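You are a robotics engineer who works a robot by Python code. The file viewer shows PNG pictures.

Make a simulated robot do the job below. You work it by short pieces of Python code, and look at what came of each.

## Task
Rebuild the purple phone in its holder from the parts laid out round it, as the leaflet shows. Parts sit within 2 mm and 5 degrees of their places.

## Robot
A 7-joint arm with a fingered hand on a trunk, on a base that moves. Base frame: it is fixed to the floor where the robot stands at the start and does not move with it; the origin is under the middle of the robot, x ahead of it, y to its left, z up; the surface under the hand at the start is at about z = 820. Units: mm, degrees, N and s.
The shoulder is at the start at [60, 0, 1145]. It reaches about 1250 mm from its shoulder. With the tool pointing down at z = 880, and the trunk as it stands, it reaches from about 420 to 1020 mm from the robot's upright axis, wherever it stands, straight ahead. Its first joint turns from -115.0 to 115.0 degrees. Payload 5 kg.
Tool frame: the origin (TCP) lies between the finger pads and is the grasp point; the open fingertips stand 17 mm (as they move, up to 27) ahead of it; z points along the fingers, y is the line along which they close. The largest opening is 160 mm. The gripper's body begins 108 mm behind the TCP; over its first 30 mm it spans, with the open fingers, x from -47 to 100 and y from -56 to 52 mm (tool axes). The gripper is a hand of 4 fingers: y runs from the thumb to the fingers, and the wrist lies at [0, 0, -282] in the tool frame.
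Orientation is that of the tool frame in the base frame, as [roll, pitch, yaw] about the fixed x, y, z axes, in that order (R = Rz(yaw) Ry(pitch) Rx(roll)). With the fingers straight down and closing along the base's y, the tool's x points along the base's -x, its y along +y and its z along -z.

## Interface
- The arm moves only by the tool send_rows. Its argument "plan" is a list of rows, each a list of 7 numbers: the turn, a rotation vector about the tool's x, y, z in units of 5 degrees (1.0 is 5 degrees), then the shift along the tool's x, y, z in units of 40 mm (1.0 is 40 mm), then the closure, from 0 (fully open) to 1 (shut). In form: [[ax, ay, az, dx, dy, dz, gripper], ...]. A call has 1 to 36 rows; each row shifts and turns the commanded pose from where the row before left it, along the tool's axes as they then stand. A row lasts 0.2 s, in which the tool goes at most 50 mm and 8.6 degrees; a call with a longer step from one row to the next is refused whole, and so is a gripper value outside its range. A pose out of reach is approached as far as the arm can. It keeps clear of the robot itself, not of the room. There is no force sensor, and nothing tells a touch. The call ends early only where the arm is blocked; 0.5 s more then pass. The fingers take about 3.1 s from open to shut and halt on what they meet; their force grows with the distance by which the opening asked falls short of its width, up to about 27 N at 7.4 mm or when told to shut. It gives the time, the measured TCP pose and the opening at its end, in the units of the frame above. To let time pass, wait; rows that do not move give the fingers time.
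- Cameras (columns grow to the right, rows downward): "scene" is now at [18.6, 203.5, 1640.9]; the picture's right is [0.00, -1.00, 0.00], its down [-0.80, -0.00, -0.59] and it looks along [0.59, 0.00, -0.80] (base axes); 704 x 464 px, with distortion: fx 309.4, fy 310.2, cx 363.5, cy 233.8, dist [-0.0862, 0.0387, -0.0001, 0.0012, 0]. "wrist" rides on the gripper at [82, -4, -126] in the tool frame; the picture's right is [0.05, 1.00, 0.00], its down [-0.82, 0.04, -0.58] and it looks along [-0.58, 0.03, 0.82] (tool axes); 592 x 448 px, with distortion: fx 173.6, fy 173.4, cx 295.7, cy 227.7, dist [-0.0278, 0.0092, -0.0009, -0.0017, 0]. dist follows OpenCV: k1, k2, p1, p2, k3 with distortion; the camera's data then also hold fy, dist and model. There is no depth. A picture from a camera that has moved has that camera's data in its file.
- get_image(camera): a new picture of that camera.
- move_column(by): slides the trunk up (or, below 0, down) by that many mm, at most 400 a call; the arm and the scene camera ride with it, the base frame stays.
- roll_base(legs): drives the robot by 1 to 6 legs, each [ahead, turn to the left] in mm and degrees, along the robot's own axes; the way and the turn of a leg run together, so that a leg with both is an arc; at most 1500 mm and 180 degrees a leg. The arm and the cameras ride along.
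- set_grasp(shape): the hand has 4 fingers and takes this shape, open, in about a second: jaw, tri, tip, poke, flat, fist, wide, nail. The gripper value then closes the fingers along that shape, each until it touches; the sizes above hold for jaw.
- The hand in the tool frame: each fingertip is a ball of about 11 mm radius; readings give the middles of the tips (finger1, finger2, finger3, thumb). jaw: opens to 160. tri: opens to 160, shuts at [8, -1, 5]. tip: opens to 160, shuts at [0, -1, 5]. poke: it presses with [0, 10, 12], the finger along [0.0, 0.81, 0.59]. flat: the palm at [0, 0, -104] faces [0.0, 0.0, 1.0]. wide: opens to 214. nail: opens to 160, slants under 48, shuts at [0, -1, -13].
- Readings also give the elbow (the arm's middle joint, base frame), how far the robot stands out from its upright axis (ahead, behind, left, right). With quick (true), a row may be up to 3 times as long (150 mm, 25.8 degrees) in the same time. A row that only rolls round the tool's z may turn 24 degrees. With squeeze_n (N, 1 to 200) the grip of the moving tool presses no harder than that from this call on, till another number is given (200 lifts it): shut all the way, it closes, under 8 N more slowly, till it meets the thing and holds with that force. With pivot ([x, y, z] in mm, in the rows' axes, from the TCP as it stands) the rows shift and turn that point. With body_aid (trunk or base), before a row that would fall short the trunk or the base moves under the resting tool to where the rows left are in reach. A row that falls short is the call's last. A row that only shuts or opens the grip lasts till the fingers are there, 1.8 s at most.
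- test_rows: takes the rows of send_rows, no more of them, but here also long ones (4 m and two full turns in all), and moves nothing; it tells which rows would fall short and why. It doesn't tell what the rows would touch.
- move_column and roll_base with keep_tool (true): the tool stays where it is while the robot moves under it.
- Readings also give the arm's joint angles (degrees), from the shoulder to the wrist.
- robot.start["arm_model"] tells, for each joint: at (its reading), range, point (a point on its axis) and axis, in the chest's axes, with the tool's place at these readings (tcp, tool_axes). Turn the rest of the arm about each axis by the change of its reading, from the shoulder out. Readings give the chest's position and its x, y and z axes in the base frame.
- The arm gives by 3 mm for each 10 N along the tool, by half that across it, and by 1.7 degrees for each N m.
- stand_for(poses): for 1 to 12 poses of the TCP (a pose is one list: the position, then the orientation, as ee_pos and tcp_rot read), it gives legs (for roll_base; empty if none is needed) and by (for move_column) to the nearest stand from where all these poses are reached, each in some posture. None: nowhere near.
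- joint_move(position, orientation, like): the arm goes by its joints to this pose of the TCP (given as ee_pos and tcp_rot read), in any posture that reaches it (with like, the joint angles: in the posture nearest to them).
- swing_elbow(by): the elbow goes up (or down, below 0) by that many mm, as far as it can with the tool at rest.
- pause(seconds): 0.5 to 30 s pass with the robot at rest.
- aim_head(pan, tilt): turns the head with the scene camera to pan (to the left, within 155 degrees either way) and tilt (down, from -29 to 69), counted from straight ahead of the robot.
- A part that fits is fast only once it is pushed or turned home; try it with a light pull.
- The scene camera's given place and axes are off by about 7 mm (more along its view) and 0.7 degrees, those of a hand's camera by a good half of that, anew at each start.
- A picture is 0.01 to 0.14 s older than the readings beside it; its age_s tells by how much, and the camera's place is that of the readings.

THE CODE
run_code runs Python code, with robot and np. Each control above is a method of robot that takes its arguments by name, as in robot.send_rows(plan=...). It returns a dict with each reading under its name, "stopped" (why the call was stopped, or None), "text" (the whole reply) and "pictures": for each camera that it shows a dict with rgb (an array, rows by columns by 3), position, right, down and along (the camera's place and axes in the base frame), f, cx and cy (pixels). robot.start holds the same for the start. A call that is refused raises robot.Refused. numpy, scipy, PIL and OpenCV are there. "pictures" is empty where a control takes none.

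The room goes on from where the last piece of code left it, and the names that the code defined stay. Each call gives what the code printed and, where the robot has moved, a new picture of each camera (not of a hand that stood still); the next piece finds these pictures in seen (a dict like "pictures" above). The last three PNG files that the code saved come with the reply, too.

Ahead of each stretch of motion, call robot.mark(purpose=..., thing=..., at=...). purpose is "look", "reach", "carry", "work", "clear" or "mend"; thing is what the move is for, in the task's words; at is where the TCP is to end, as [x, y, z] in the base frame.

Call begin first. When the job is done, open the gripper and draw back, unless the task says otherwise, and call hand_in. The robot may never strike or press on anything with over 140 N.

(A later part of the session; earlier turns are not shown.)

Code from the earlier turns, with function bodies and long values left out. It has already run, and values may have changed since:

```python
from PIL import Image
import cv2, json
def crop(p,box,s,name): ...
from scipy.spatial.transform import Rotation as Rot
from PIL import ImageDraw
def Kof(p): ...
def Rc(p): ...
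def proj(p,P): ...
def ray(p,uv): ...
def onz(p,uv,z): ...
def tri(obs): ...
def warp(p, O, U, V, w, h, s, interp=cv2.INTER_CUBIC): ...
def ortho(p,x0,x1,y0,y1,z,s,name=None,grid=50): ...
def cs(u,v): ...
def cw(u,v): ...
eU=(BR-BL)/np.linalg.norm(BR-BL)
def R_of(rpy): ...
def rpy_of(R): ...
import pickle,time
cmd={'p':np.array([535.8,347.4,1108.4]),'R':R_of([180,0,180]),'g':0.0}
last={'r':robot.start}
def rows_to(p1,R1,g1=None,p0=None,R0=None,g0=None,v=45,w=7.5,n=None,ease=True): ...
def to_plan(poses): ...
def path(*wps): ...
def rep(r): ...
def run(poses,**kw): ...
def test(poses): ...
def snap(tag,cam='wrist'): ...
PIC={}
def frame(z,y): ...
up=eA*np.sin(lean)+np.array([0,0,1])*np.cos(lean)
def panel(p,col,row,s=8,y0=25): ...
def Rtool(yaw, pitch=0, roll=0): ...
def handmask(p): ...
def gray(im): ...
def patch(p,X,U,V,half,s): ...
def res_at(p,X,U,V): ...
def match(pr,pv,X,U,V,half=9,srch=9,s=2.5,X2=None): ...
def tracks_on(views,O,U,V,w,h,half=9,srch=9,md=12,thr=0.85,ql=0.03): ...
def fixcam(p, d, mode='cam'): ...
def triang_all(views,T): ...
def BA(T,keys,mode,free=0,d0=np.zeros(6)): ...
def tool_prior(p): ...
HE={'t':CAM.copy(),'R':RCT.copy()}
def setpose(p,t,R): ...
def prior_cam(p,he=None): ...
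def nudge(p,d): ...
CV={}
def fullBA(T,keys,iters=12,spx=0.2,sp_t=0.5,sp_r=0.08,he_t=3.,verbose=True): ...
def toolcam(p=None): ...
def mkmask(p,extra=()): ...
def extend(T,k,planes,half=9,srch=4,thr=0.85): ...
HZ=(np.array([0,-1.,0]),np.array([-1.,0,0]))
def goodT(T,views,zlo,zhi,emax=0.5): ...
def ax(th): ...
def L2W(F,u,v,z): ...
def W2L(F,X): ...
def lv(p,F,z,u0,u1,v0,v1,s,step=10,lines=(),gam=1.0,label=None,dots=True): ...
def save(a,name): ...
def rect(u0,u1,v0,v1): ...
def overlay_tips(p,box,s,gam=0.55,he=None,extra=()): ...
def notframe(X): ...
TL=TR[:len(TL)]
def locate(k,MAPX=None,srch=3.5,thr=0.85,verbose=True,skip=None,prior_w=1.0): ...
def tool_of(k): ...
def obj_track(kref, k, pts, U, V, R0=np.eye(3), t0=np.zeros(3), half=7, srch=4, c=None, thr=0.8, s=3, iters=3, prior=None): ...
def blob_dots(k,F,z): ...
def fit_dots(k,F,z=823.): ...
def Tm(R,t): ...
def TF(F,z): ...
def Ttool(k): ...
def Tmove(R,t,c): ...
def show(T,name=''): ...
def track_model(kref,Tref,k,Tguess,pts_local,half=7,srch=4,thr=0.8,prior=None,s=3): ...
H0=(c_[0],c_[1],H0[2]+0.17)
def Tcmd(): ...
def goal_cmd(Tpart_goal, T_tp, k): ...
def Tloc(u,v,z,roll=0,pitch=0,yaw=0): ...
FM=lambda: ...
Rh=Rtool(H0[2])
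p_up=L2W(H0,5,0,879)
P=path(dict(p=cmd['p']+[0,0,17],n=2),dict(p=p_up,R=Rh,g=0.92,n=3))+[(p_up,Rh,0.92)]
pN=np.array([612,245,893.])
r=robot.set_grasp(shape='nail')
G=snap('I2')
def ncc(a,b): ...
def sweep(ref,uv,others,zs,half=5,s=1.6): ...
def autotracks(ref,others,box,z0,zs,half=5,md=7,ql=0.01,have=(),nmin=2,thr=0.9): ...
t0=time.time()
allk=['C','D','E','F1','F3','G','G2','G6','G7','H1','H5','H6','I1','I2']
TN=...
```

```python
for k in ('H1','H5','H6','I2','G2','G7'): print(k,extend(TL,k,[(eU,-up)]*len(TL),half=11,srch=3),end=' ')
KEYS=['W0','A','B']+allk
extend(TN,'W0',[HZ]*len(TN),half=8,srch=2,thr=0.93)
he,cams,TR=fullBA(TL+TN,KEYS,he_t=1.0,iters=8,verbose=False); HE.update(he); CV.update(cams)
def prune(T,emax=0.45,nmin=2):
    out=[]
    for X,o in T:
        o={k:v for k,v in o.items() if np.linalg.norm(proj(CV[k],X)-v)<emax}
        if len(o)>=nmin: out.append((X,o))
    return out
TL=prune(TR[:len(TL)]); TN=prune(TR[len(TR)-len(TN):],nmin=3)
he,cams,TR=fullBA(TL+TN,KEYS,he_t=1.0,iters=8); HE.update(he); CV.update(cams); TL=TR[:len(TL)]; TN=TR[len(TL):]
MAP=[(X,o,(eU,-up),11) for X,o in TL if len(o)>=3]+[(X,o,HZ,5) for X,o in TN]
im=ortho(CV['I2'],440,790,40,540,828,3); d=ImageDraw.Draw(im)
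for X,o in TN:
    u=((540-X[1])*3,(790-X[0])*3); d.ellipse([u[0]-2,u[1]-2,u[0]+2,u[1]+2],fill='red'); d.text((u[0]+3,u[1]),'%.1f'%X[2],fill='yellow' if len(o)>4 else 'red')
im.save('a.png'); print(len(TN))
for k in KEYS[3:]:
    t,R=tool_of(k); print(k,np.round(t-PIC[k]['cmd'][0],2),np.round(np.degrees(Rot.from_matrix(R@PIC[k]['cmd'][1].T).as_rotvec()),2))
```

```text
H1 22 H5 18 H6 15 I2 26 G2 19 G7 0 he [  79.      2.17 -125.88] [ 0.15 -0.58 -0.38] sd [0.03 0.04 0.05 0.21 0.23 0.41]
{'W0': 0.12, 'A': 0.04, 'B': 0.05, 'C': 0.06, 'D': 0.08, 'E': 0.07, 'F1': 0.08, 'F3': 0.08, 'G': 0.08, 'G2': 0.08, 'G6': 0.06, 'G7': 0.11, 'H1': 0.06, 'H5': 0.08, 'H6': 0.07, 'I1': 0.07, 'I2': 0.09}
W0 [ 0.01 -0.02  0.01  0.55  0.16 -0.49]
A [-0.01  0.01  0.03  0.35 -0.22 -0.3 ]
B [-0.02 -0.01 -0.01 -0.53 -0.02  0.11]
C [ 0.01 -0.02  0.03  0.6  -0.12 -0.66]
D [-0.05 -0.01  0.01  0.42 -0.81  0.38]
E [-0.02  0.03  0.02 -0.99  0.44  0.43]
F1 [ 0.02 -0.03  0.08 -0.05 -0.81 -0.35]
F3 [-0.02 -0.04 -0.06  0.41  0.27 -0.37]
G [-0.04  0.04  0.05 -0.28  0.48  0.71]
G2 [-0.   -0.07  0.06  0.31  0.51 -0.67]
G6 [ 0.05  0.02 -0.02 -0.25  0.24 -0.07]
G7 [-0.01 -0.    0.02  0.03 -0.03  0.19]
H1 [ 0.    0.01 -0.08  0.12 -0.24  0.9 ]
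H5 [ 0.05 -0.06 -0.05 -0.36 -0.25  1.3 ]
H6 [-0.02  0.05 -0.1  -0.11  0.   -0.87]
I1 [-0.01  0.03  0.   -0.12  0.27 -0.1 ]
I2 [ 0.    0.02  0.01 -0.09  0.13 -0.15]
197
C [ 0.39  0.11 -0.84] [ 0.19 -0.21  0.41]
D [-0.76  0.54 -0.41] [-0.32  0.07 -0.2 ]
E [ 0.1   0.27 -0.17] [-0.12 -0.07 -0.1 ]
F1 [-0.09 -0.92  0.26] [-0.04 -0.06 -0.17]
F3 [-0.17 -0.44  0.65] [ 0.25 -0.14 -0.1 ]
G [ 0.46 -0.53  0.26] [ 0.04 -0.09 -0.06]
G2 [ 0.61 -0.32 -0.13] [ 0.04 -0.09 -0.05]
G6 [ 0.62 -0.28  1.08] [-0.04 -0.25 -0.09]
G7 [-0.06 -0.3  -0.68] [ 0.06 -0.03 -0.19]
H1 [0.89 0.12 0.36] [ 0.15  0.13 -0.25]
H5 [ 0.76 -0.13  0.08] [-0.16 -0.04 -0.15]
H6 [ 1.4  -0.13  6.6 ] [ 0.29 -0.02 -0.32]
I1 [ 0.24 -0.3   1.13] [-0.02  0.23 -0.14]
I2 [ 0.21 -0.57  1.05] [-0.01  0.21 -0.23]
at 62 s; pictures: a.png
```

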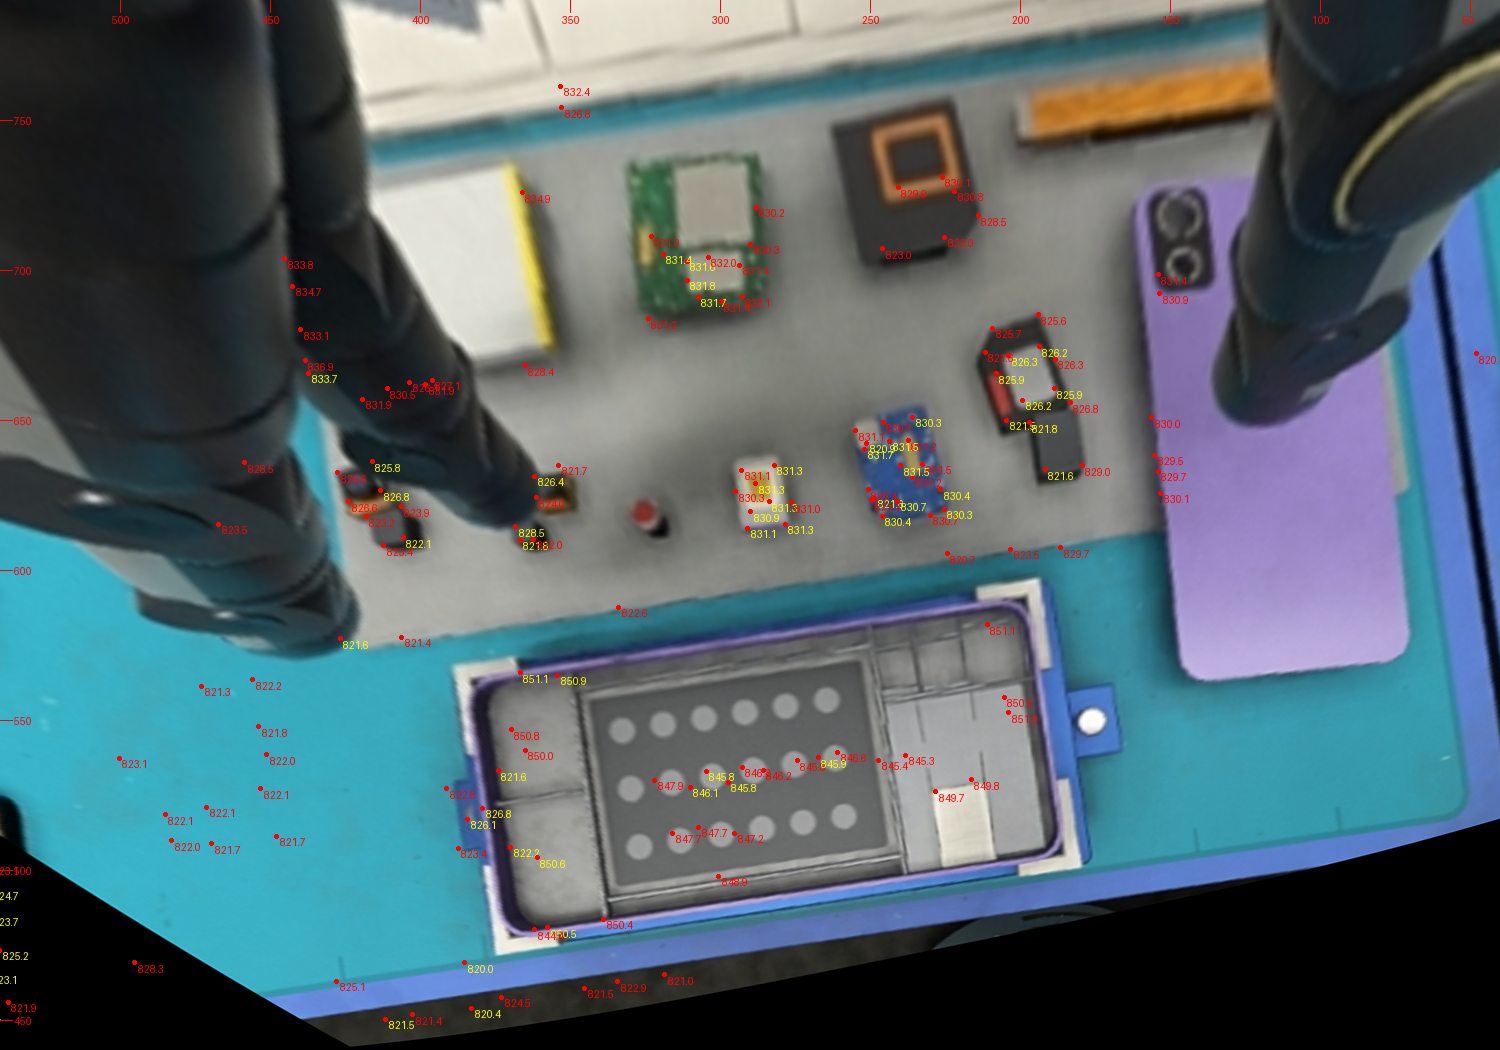

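```python
MB=(711,308,-88)
save(np.vstack([np.hstack([lv(k,MB,830.3,-30,30,-32,32,8,step=5) for k in ks]) for ks in (('I2','C','D'),('H6','G','W0'))]),'a.png')
P0=(H0[0],H0[1],H0[2])
save(np.hstack([lv('I2',P0,850.5,28,88,-42,42,11,step=5),lv('H6',P0,850.5,28,88,-42,42,11,step=5)]),'b.png')
```

```text
at 62 s; pictures: a.png, b.png
```

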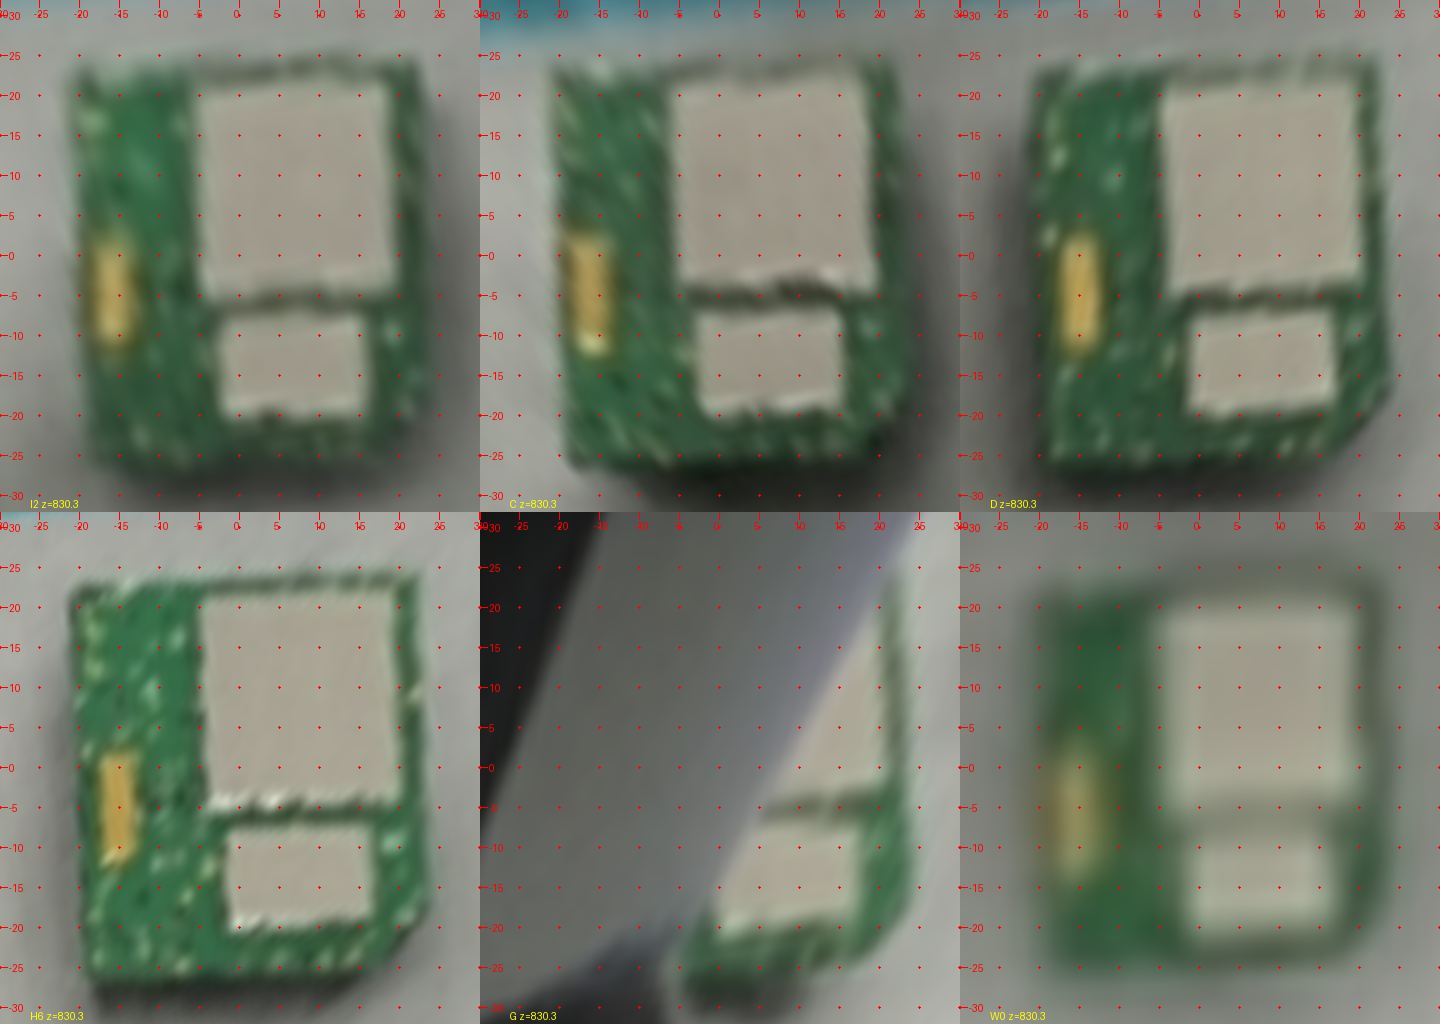

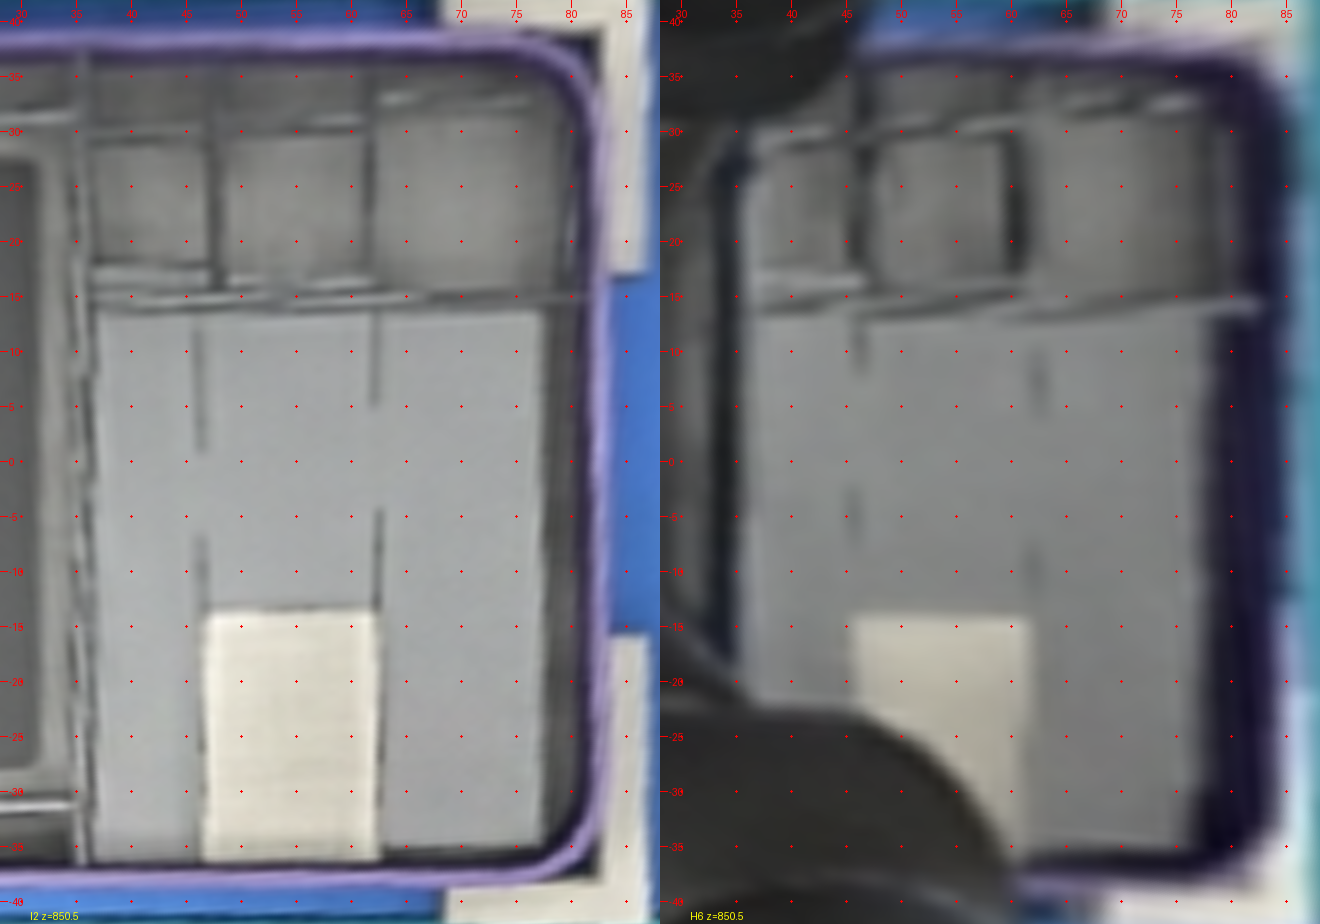

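```python
c_=L2W(MB,1.3,-1.3,0); MB=(c_[0],c_[1],-86.0)
p1=L2W(MB,0,0,862)
robot.mark(purpose='reach',thing='green board',at=[float(x) for x in L2W(MB,0,0,835)])
P=path(dict(p=p1+[0,0,15],R=Rtool(MB[2]+90),g=0.68,n=7),dict(p=p1,n=2))
r=run(P,squeeze_n=5); print(r['fingertips'])
G=snap('J1'); mkmask(G); locate('J1')
save(overlay_tips(G,(200,150,400,280),7,gam=0.5),'a.png')
```

```text
t 64.1 pos [709.0, 305.9, 862.9] rot [179.9, -0.2, -176.1] err [-0.7 -0.8  0.9] [ 0.1  0.2 -0.1] open 56.6 stopped None
[[29.9, 124.2, -13.7], [-0.3, 35.6, -8.9], [-29.7, 125.8, -15.2], [-0.7, -41.0, -6.5]]
J1 n 74 med 0.24 corr [ 0.21  0.05  0.12  0.68 -0.48 -0.12] sd [0.12 0.12 0.06] tcp [709.55 305.97 862.81] vs cmd [-0.19 -0.68  0.81] [0.34 0.32 0.07]
at 64 s; pictures: scene, wrist, a.png
```

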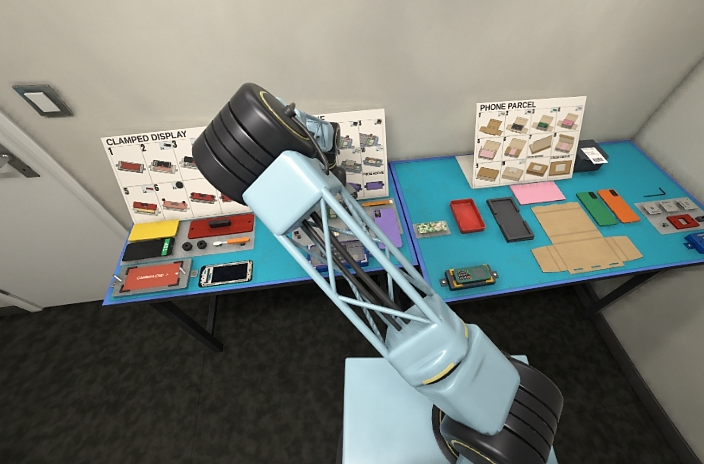

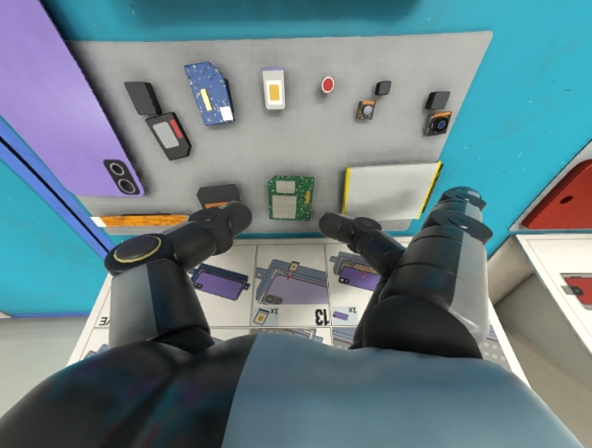

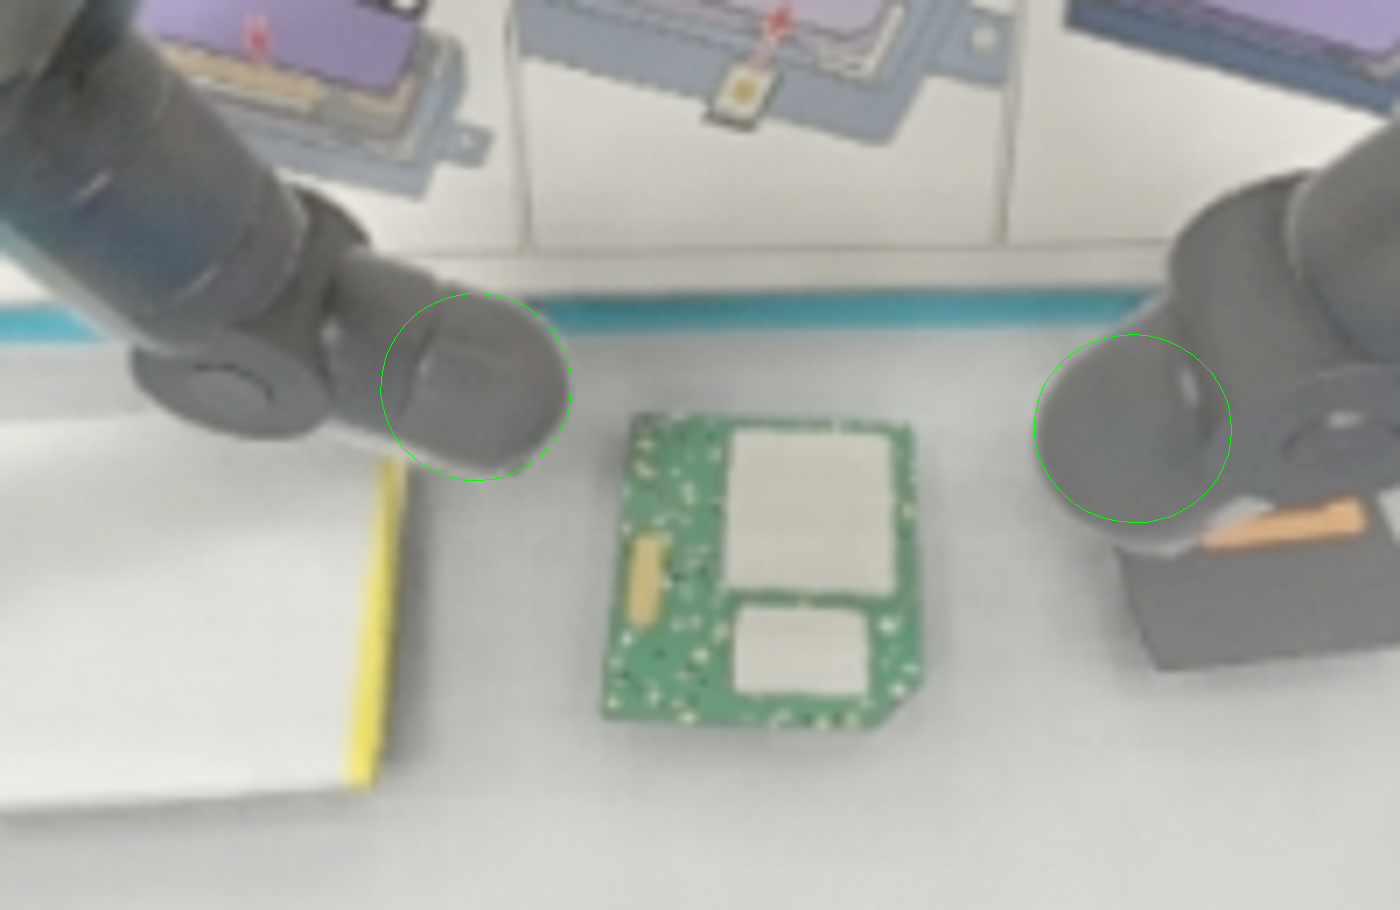

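```python
tc=toolcam()
def on_x(uv,x):
    d=ray(tc,uv)[0]; return tc['position']+d*(x-tc['position'][0])/d[0]
for n,uv in (('finger knuckle',(367,224.6)),('thumb knuckle',(207,216))):
    print(n,[np.round(on_x(uv,x),1) for x in (9,11,13,15)])
G=snap('J1b'); mkmask(G); locate('J1b')
a=(255*(G['rgb']/255.)**0.5).astype(np.uint8)
# side view of the fingers: plane x=0 of the tool
def sideview(p,x=0,y0=-90,y1=90,z0=-50,z1=25,s=8,gam=0.5):
    q=dict(toolcam(),rgb=(255*(p['rgb']/255.)**gam).astype(np.uint8)); im=Image.fromarray(warp(q,[x,y1,z0],[0,-1,0],[0,0,1],y1-y0,z1-z0,s)); d=ImageDraw.Draw(im)
    for y in range(y0,y1+1,10): d.text(((y1-y)*s-6,2),str(y),fill='red')
    for z in range(z0,z1+1,10): d.text((2,(z-z0)*s-5),str(z),fill='red')
    return np.array(im)
Image.fromarray(a).crop((170,170,420,270)).rotate(180).resize((1750,700),Image.LANCZOS).save('a.png')
save(lv('J1b',MB,830.3,-90,90,-60,45,8),'b.png')
```

```text
finger knuckle [array([  9. ,  58.8, -20.7]), array([ 11. ,  57.2, -23.7]), array([ 13. ,  55.6, -26.7]), array([ 15. ,  53.9, -29.7])]
thumb knuckle [array([  9. , -58.4, -20. ]), array([ 11. , -56.7, -23. ]), array([ 13. , -54.9, -26. ]), array([ 15. , -53.2, -29.1])]
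J1b n 72 med 0.23 corr [ 0.22  0.04  0.13  0.67 -0.51 -0.14] sd [0.12 0.12 0.06] tcp [709.55 305.96 862.8 ] vs cmd [-0.19 -0.7   0.8 ] [0.34 0.31 0.07]
at 64 s; pictures: a.png, b.png
```

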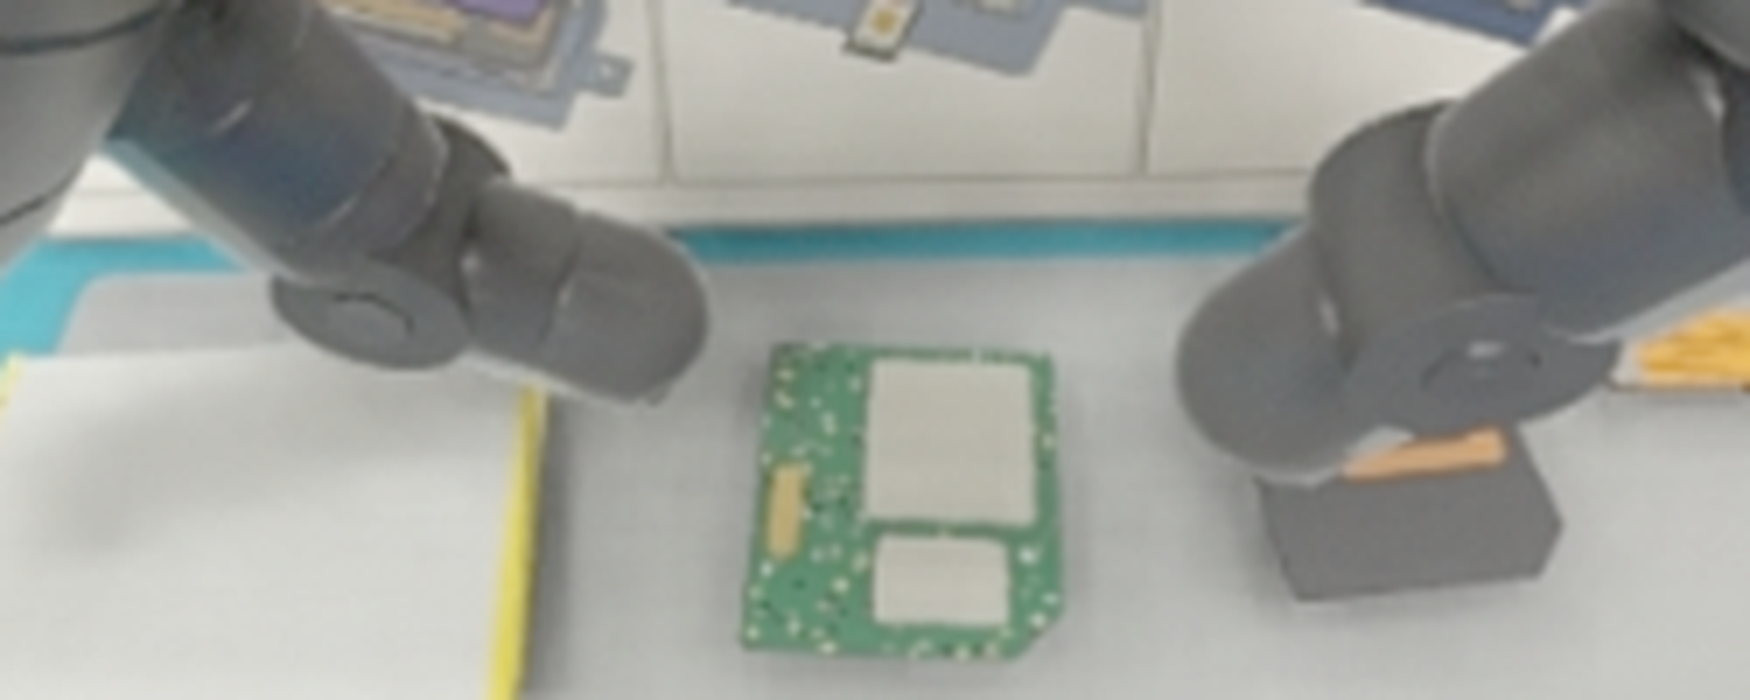

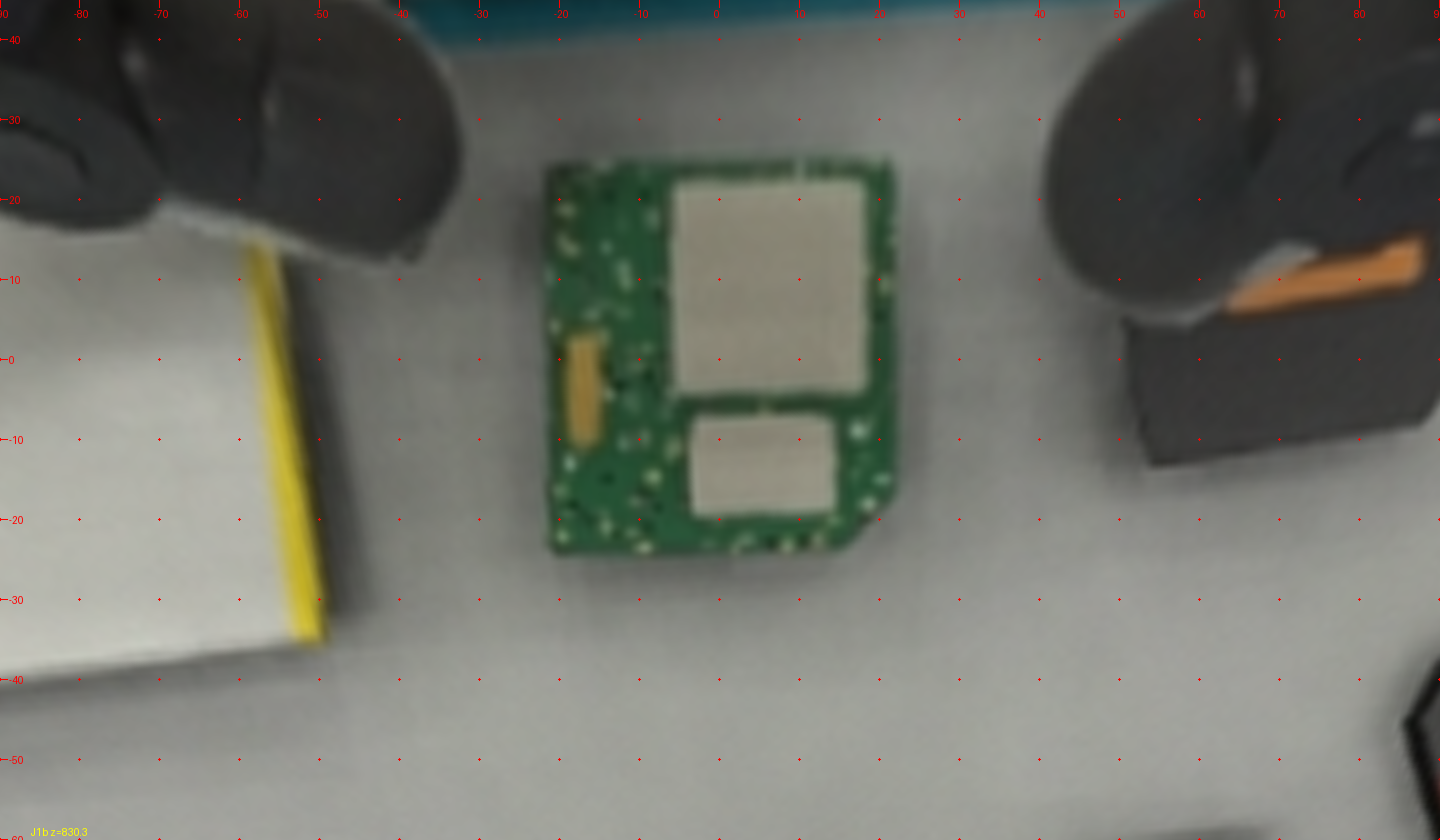

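```python
c_=L2W(MB,0.3,0.35,0); MB=(c_[0],c_[1],-85.8)
p1=L2W(MB,-1.6,0.5,843)
r=run(path(dict(p=p1,R=Rtool(MB[2]+90),g=0.72,n=3))); print(r['fingertips'])
G=snap('J2'); mkmask(G); locate('J2')
def tipzoom(p,box=(220,170,370,260),s=10,gam=0.5):
    a=(255*(p['rgb']/255.)**gam).astype(np.uint8); im=Image.fromarray(a).crop(box); return np.array(im.rotate(180).resize((im.width*s,im.height*s),Image.LANCZOS))
save(overlay_tips(G,(200,150,400,280),7,gam=0.5),'a.png')
```

```text
t 65.4 pos [711.0, 307.6, 842.4] rot [179.7, -0.2, -176.0] err [ 0.5 -0.4 -0.6] [ 0.3  0.2 -0.2] open 46.1 stopped None
[[30.4, 120.3, -11.4], [-0.4, 30.9, -11.8], [-29.5, 120.6, -11.9], [-0.8, -34.7, -13.9]]
J2 n 68 med 0.34 corr [0.02 0.16 0.04 0.74 0.31 0.49] sd [0.1  0.09 0.06] tcp [710.83 307.83 843.45] vs cmd [ 0.33 -0.18  0.45] [ 0.28  0.41 -0.14]
at 65 s; pictures: scene, wrist, a.png
```

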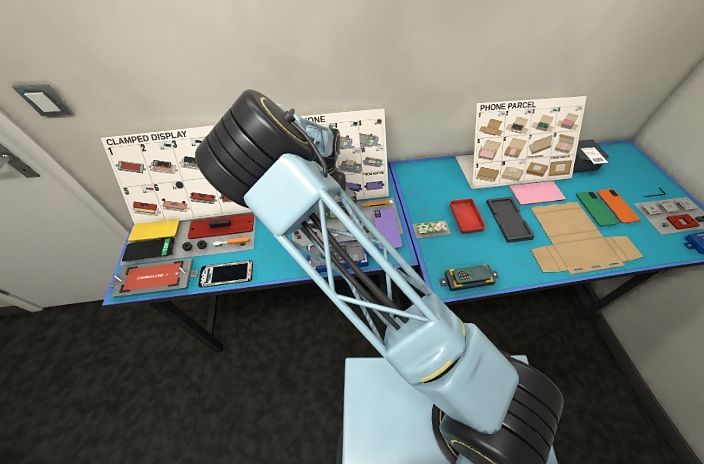

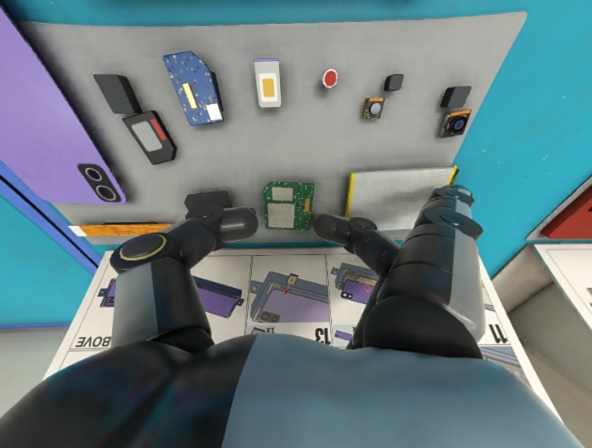

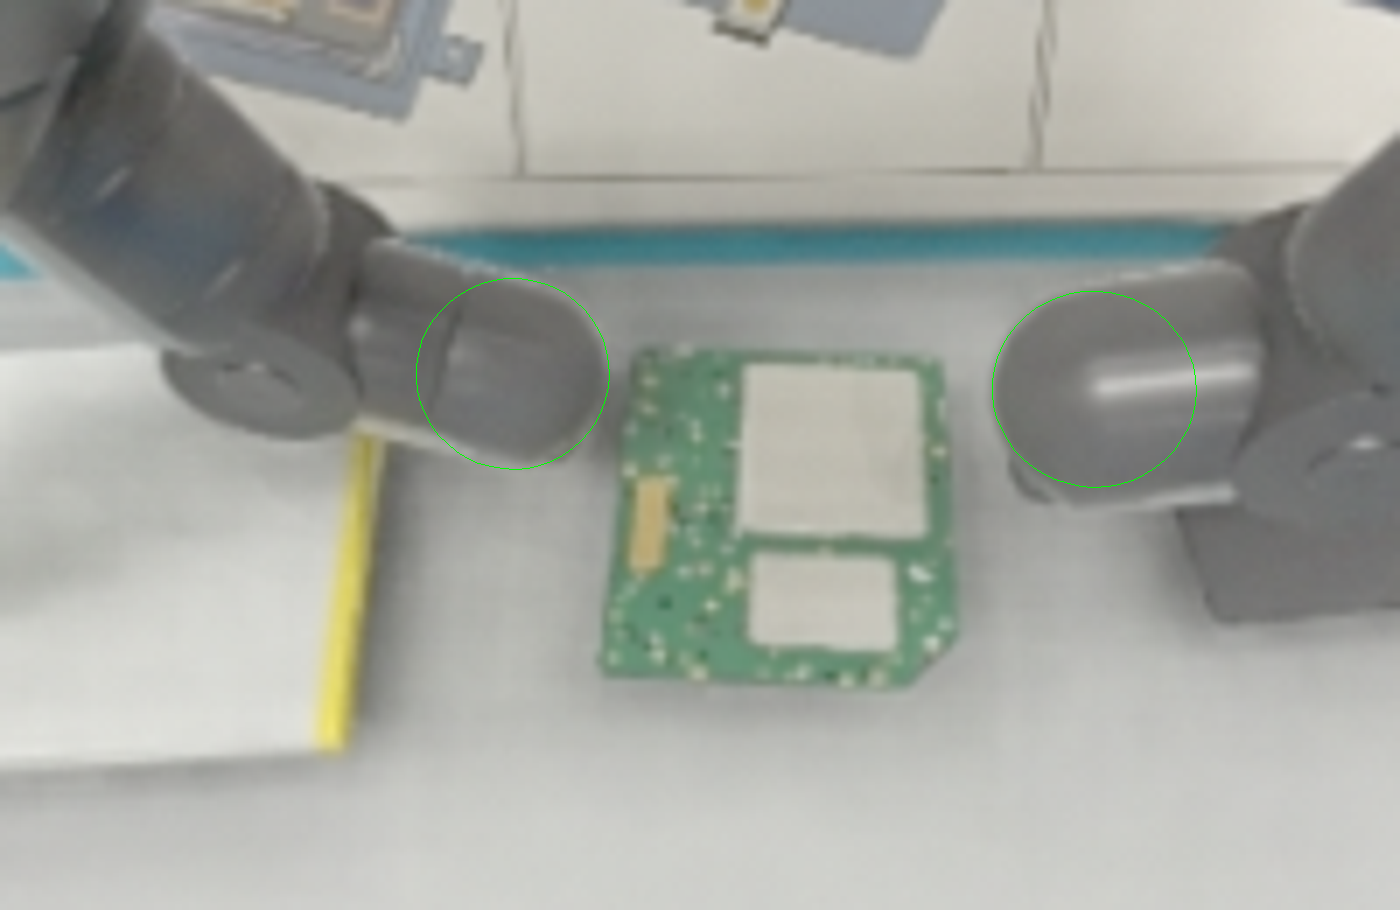

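```python
Xs,us=locate('J2'); e=us-proj(CV['J2'],Xs)
im=Image.fromarray(PIC['J2']['rgb']).resize((1480,1120),Image.BICUBIC); d=ImageDraw.Draw(im)
for u,q in zip(us,e): a=(u+.5)*2.5; d.line([tuple(a),tuple(a+q*40)],fill='red',width=2); d.ellipse([a[0]-2,a[1]-2,a[0]+2,a[1]+2],fill='yellow')
im.rotate(180).save('a.png')
```

```text
J2 n 68 med 0.34 corr [0.02 0.16 0.04 0.74 0.31 0.49] sd [0.1  0.09 0.06] tcp [710.83 307.83 843.45] vs cmd [ 0.33 -0.18  0.45] [ 0.28  0.41 -0.14]
at 65 s; pictures: a.png
```

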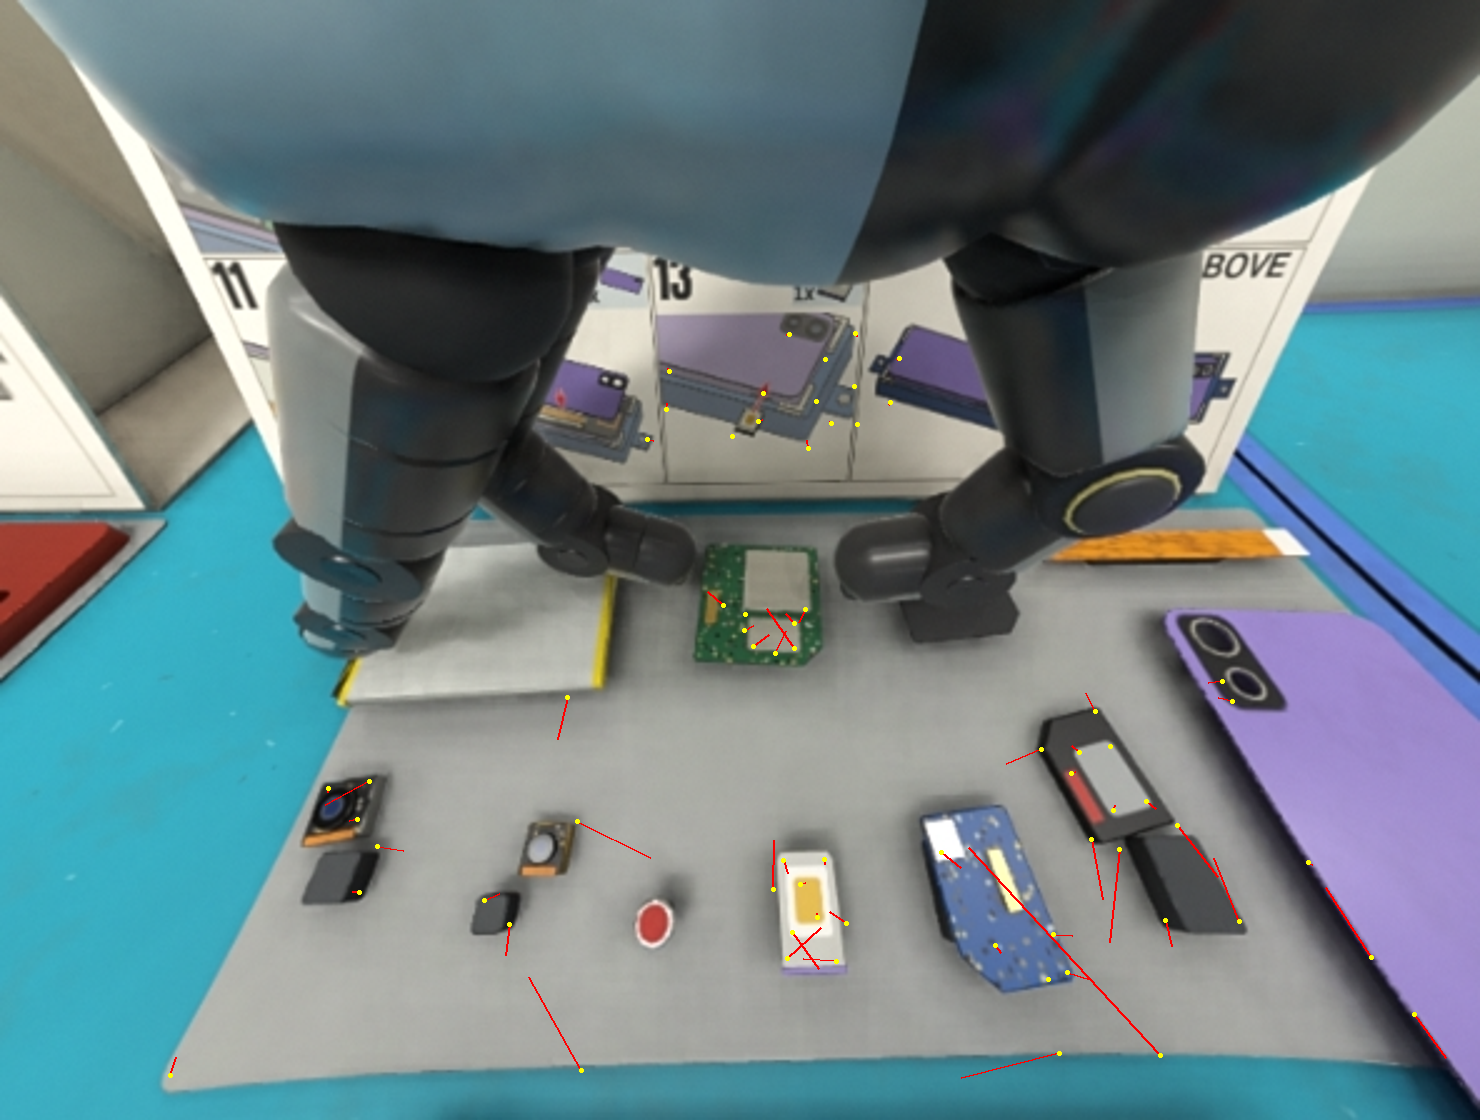

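```python
r=run(path(dict(p=L2W(MB,-1.4,0.2,826.6),n=3)))
G=snap('J3'); mkmask(G); locate('J3')
r=run([(cmd['p'],cmd['R'],1.0)],squeeze_n=5); print(r['fingertips'])
G=snap('J4'); mkmask(G); locate('J4')
save(np.vstack([tipzoom(PIC['J3'],(210,170,380,260),8),tipzoom(G,(210,170,380,260),8)]),'a.png')
```

```text
t 66.5 pos [707.7, 306.2, 827.1] rot [179.6, -0.2, -176.1] err [-2.5 -1.6  0.5] [ 0.4  0.2 -0.3] open 46.5 stopped None
J3 n 57 med 0.34 corr [0.07 0.09 0.04 1.37 0.22 0.06] sd [0.1  0.08 0.06] tcp [709.75 306.73 827.65] vs cmd [-0.46 -1.06  1.05] [ 0.49  0.38 -0.27]
t 67.9 pos [709.1, 308.2, 828.0] rot [179.3, -0.3, -176.0] err [-1.1  0.4  1.4] [ 0.7  0.3 -0.2] open 30.8 stopped None
[[29.6, 122.5, -13.3], [0.1, 24.6, -12.7], [-30.9, 114.0, -5.5], [0.1, -29.3, -13.9]]
J4 n 58 med 0.43 corr [0.04 0.1  0.02 0.84 0.04 0.35] sd [0.09 0.09 0.06] tcp [709.23 307.98 828.57] vs cmd [-0.98  0.19  1.97] [ 0.73  0.47 -0.14]
at 68 s; pictures: scene, wrist, a.png
```

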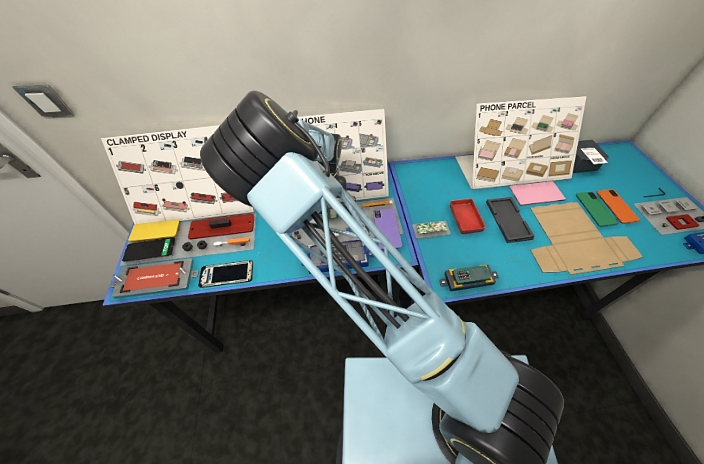

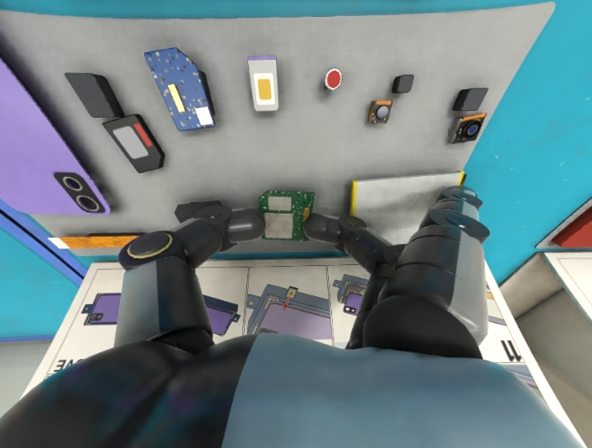

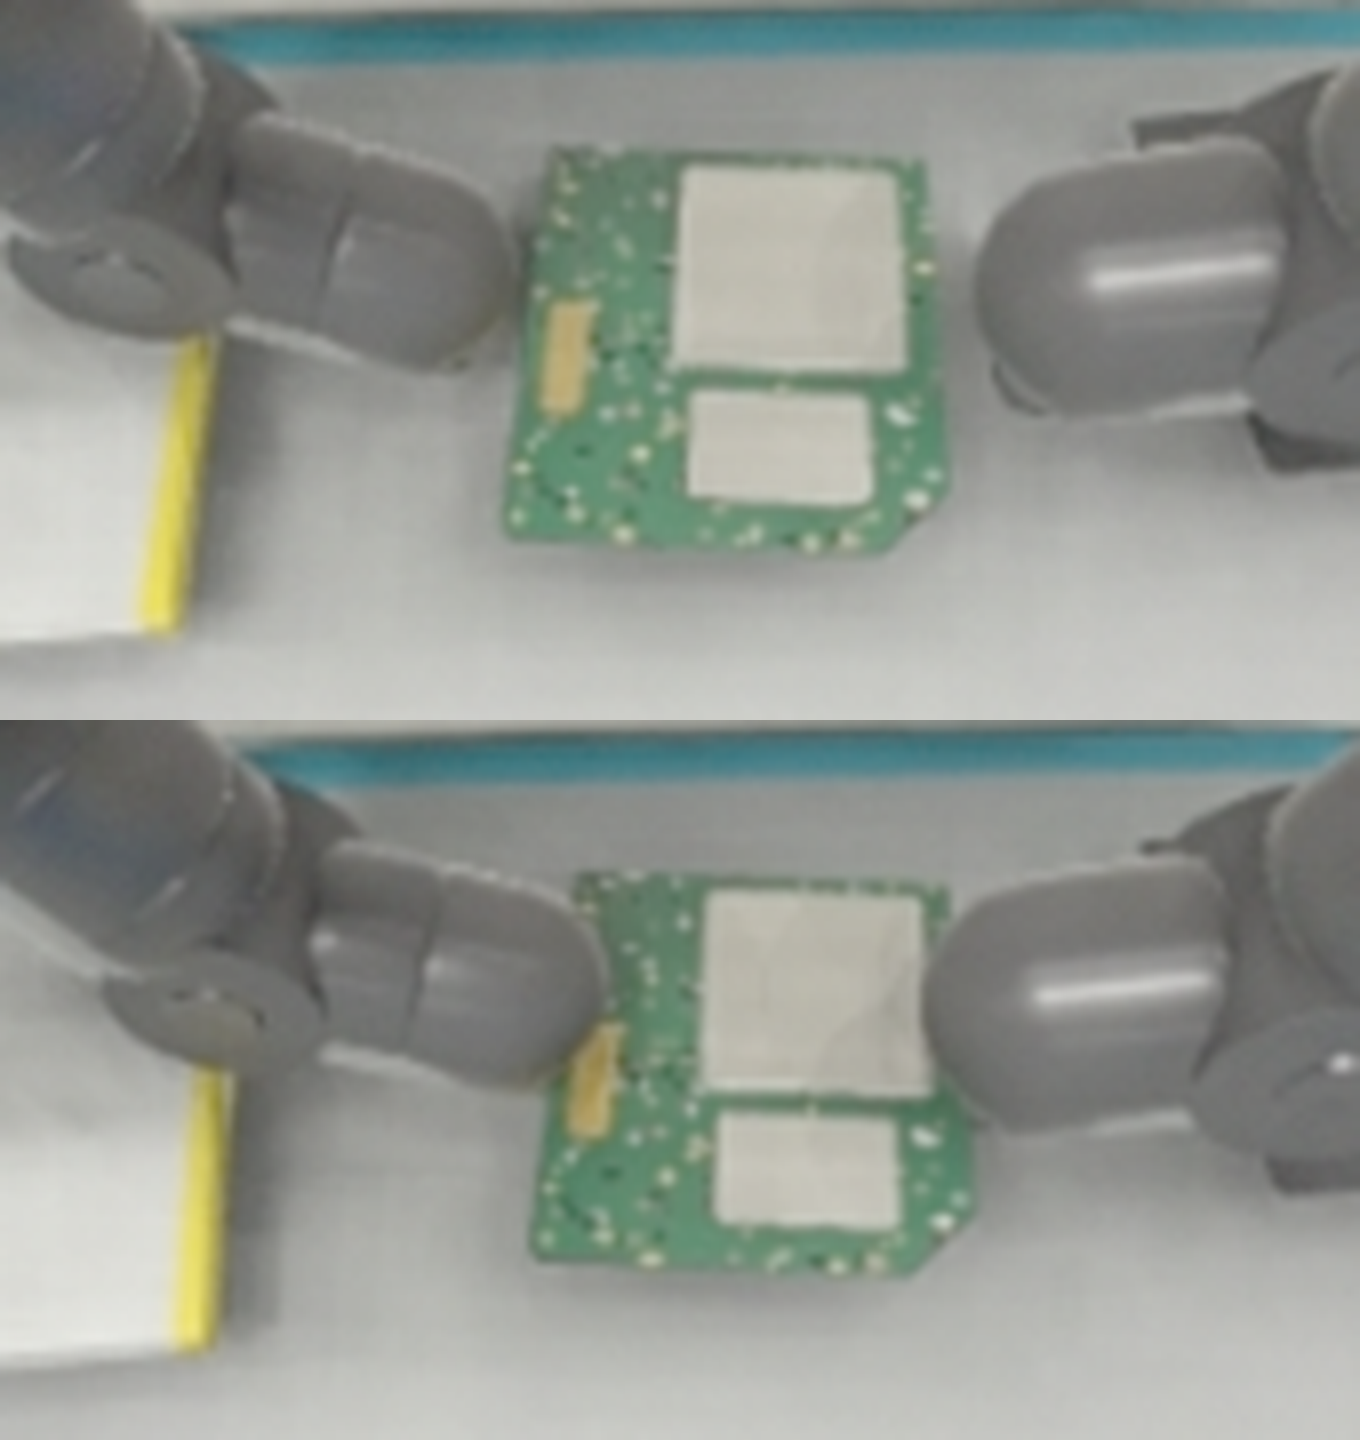

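```python
robot.mark(purpose='carry',thing='green board',at=[float(x) for x in L2W(H0,58,-11,856)])
r=run(path(dict(p=cmd['p']+[0,0,3],n=3,ease=False),dict(p=cmd['p']+[0,0,14],n=2))); print(r['fingertips'])
G=snap('J5'); mkmask(G); locate('J5')
save(np.vstack([tipzoom(G,(210,170,380,260),8)]),'a.png')
```

```text
t 70.1 pos [709.6, 306.8, 840.8] rot [180.0, 0.0, -175.9] err [-0.6 -1.   0.2] [ 0.   0.  -0.1] open 6.0 stopped None
[[29.9, 110.7, -4.5], [0.2, 10.4, -13.4], [-29.6, 100.6, 1.4], [-0.3, -17.6, -15.8]]
J5 n 55 med 0.42 corr [ 0.17  0.09  0.12  0.85 -0.43  0.25] sd [0.12 0.1  0.06] tcp [709.98 307.07 840.91] vs cmd [-0.24 -0.72  0.31] [0.24 0.12 0.02]
at 70 s; pictures: scene, wrist, a.png
```

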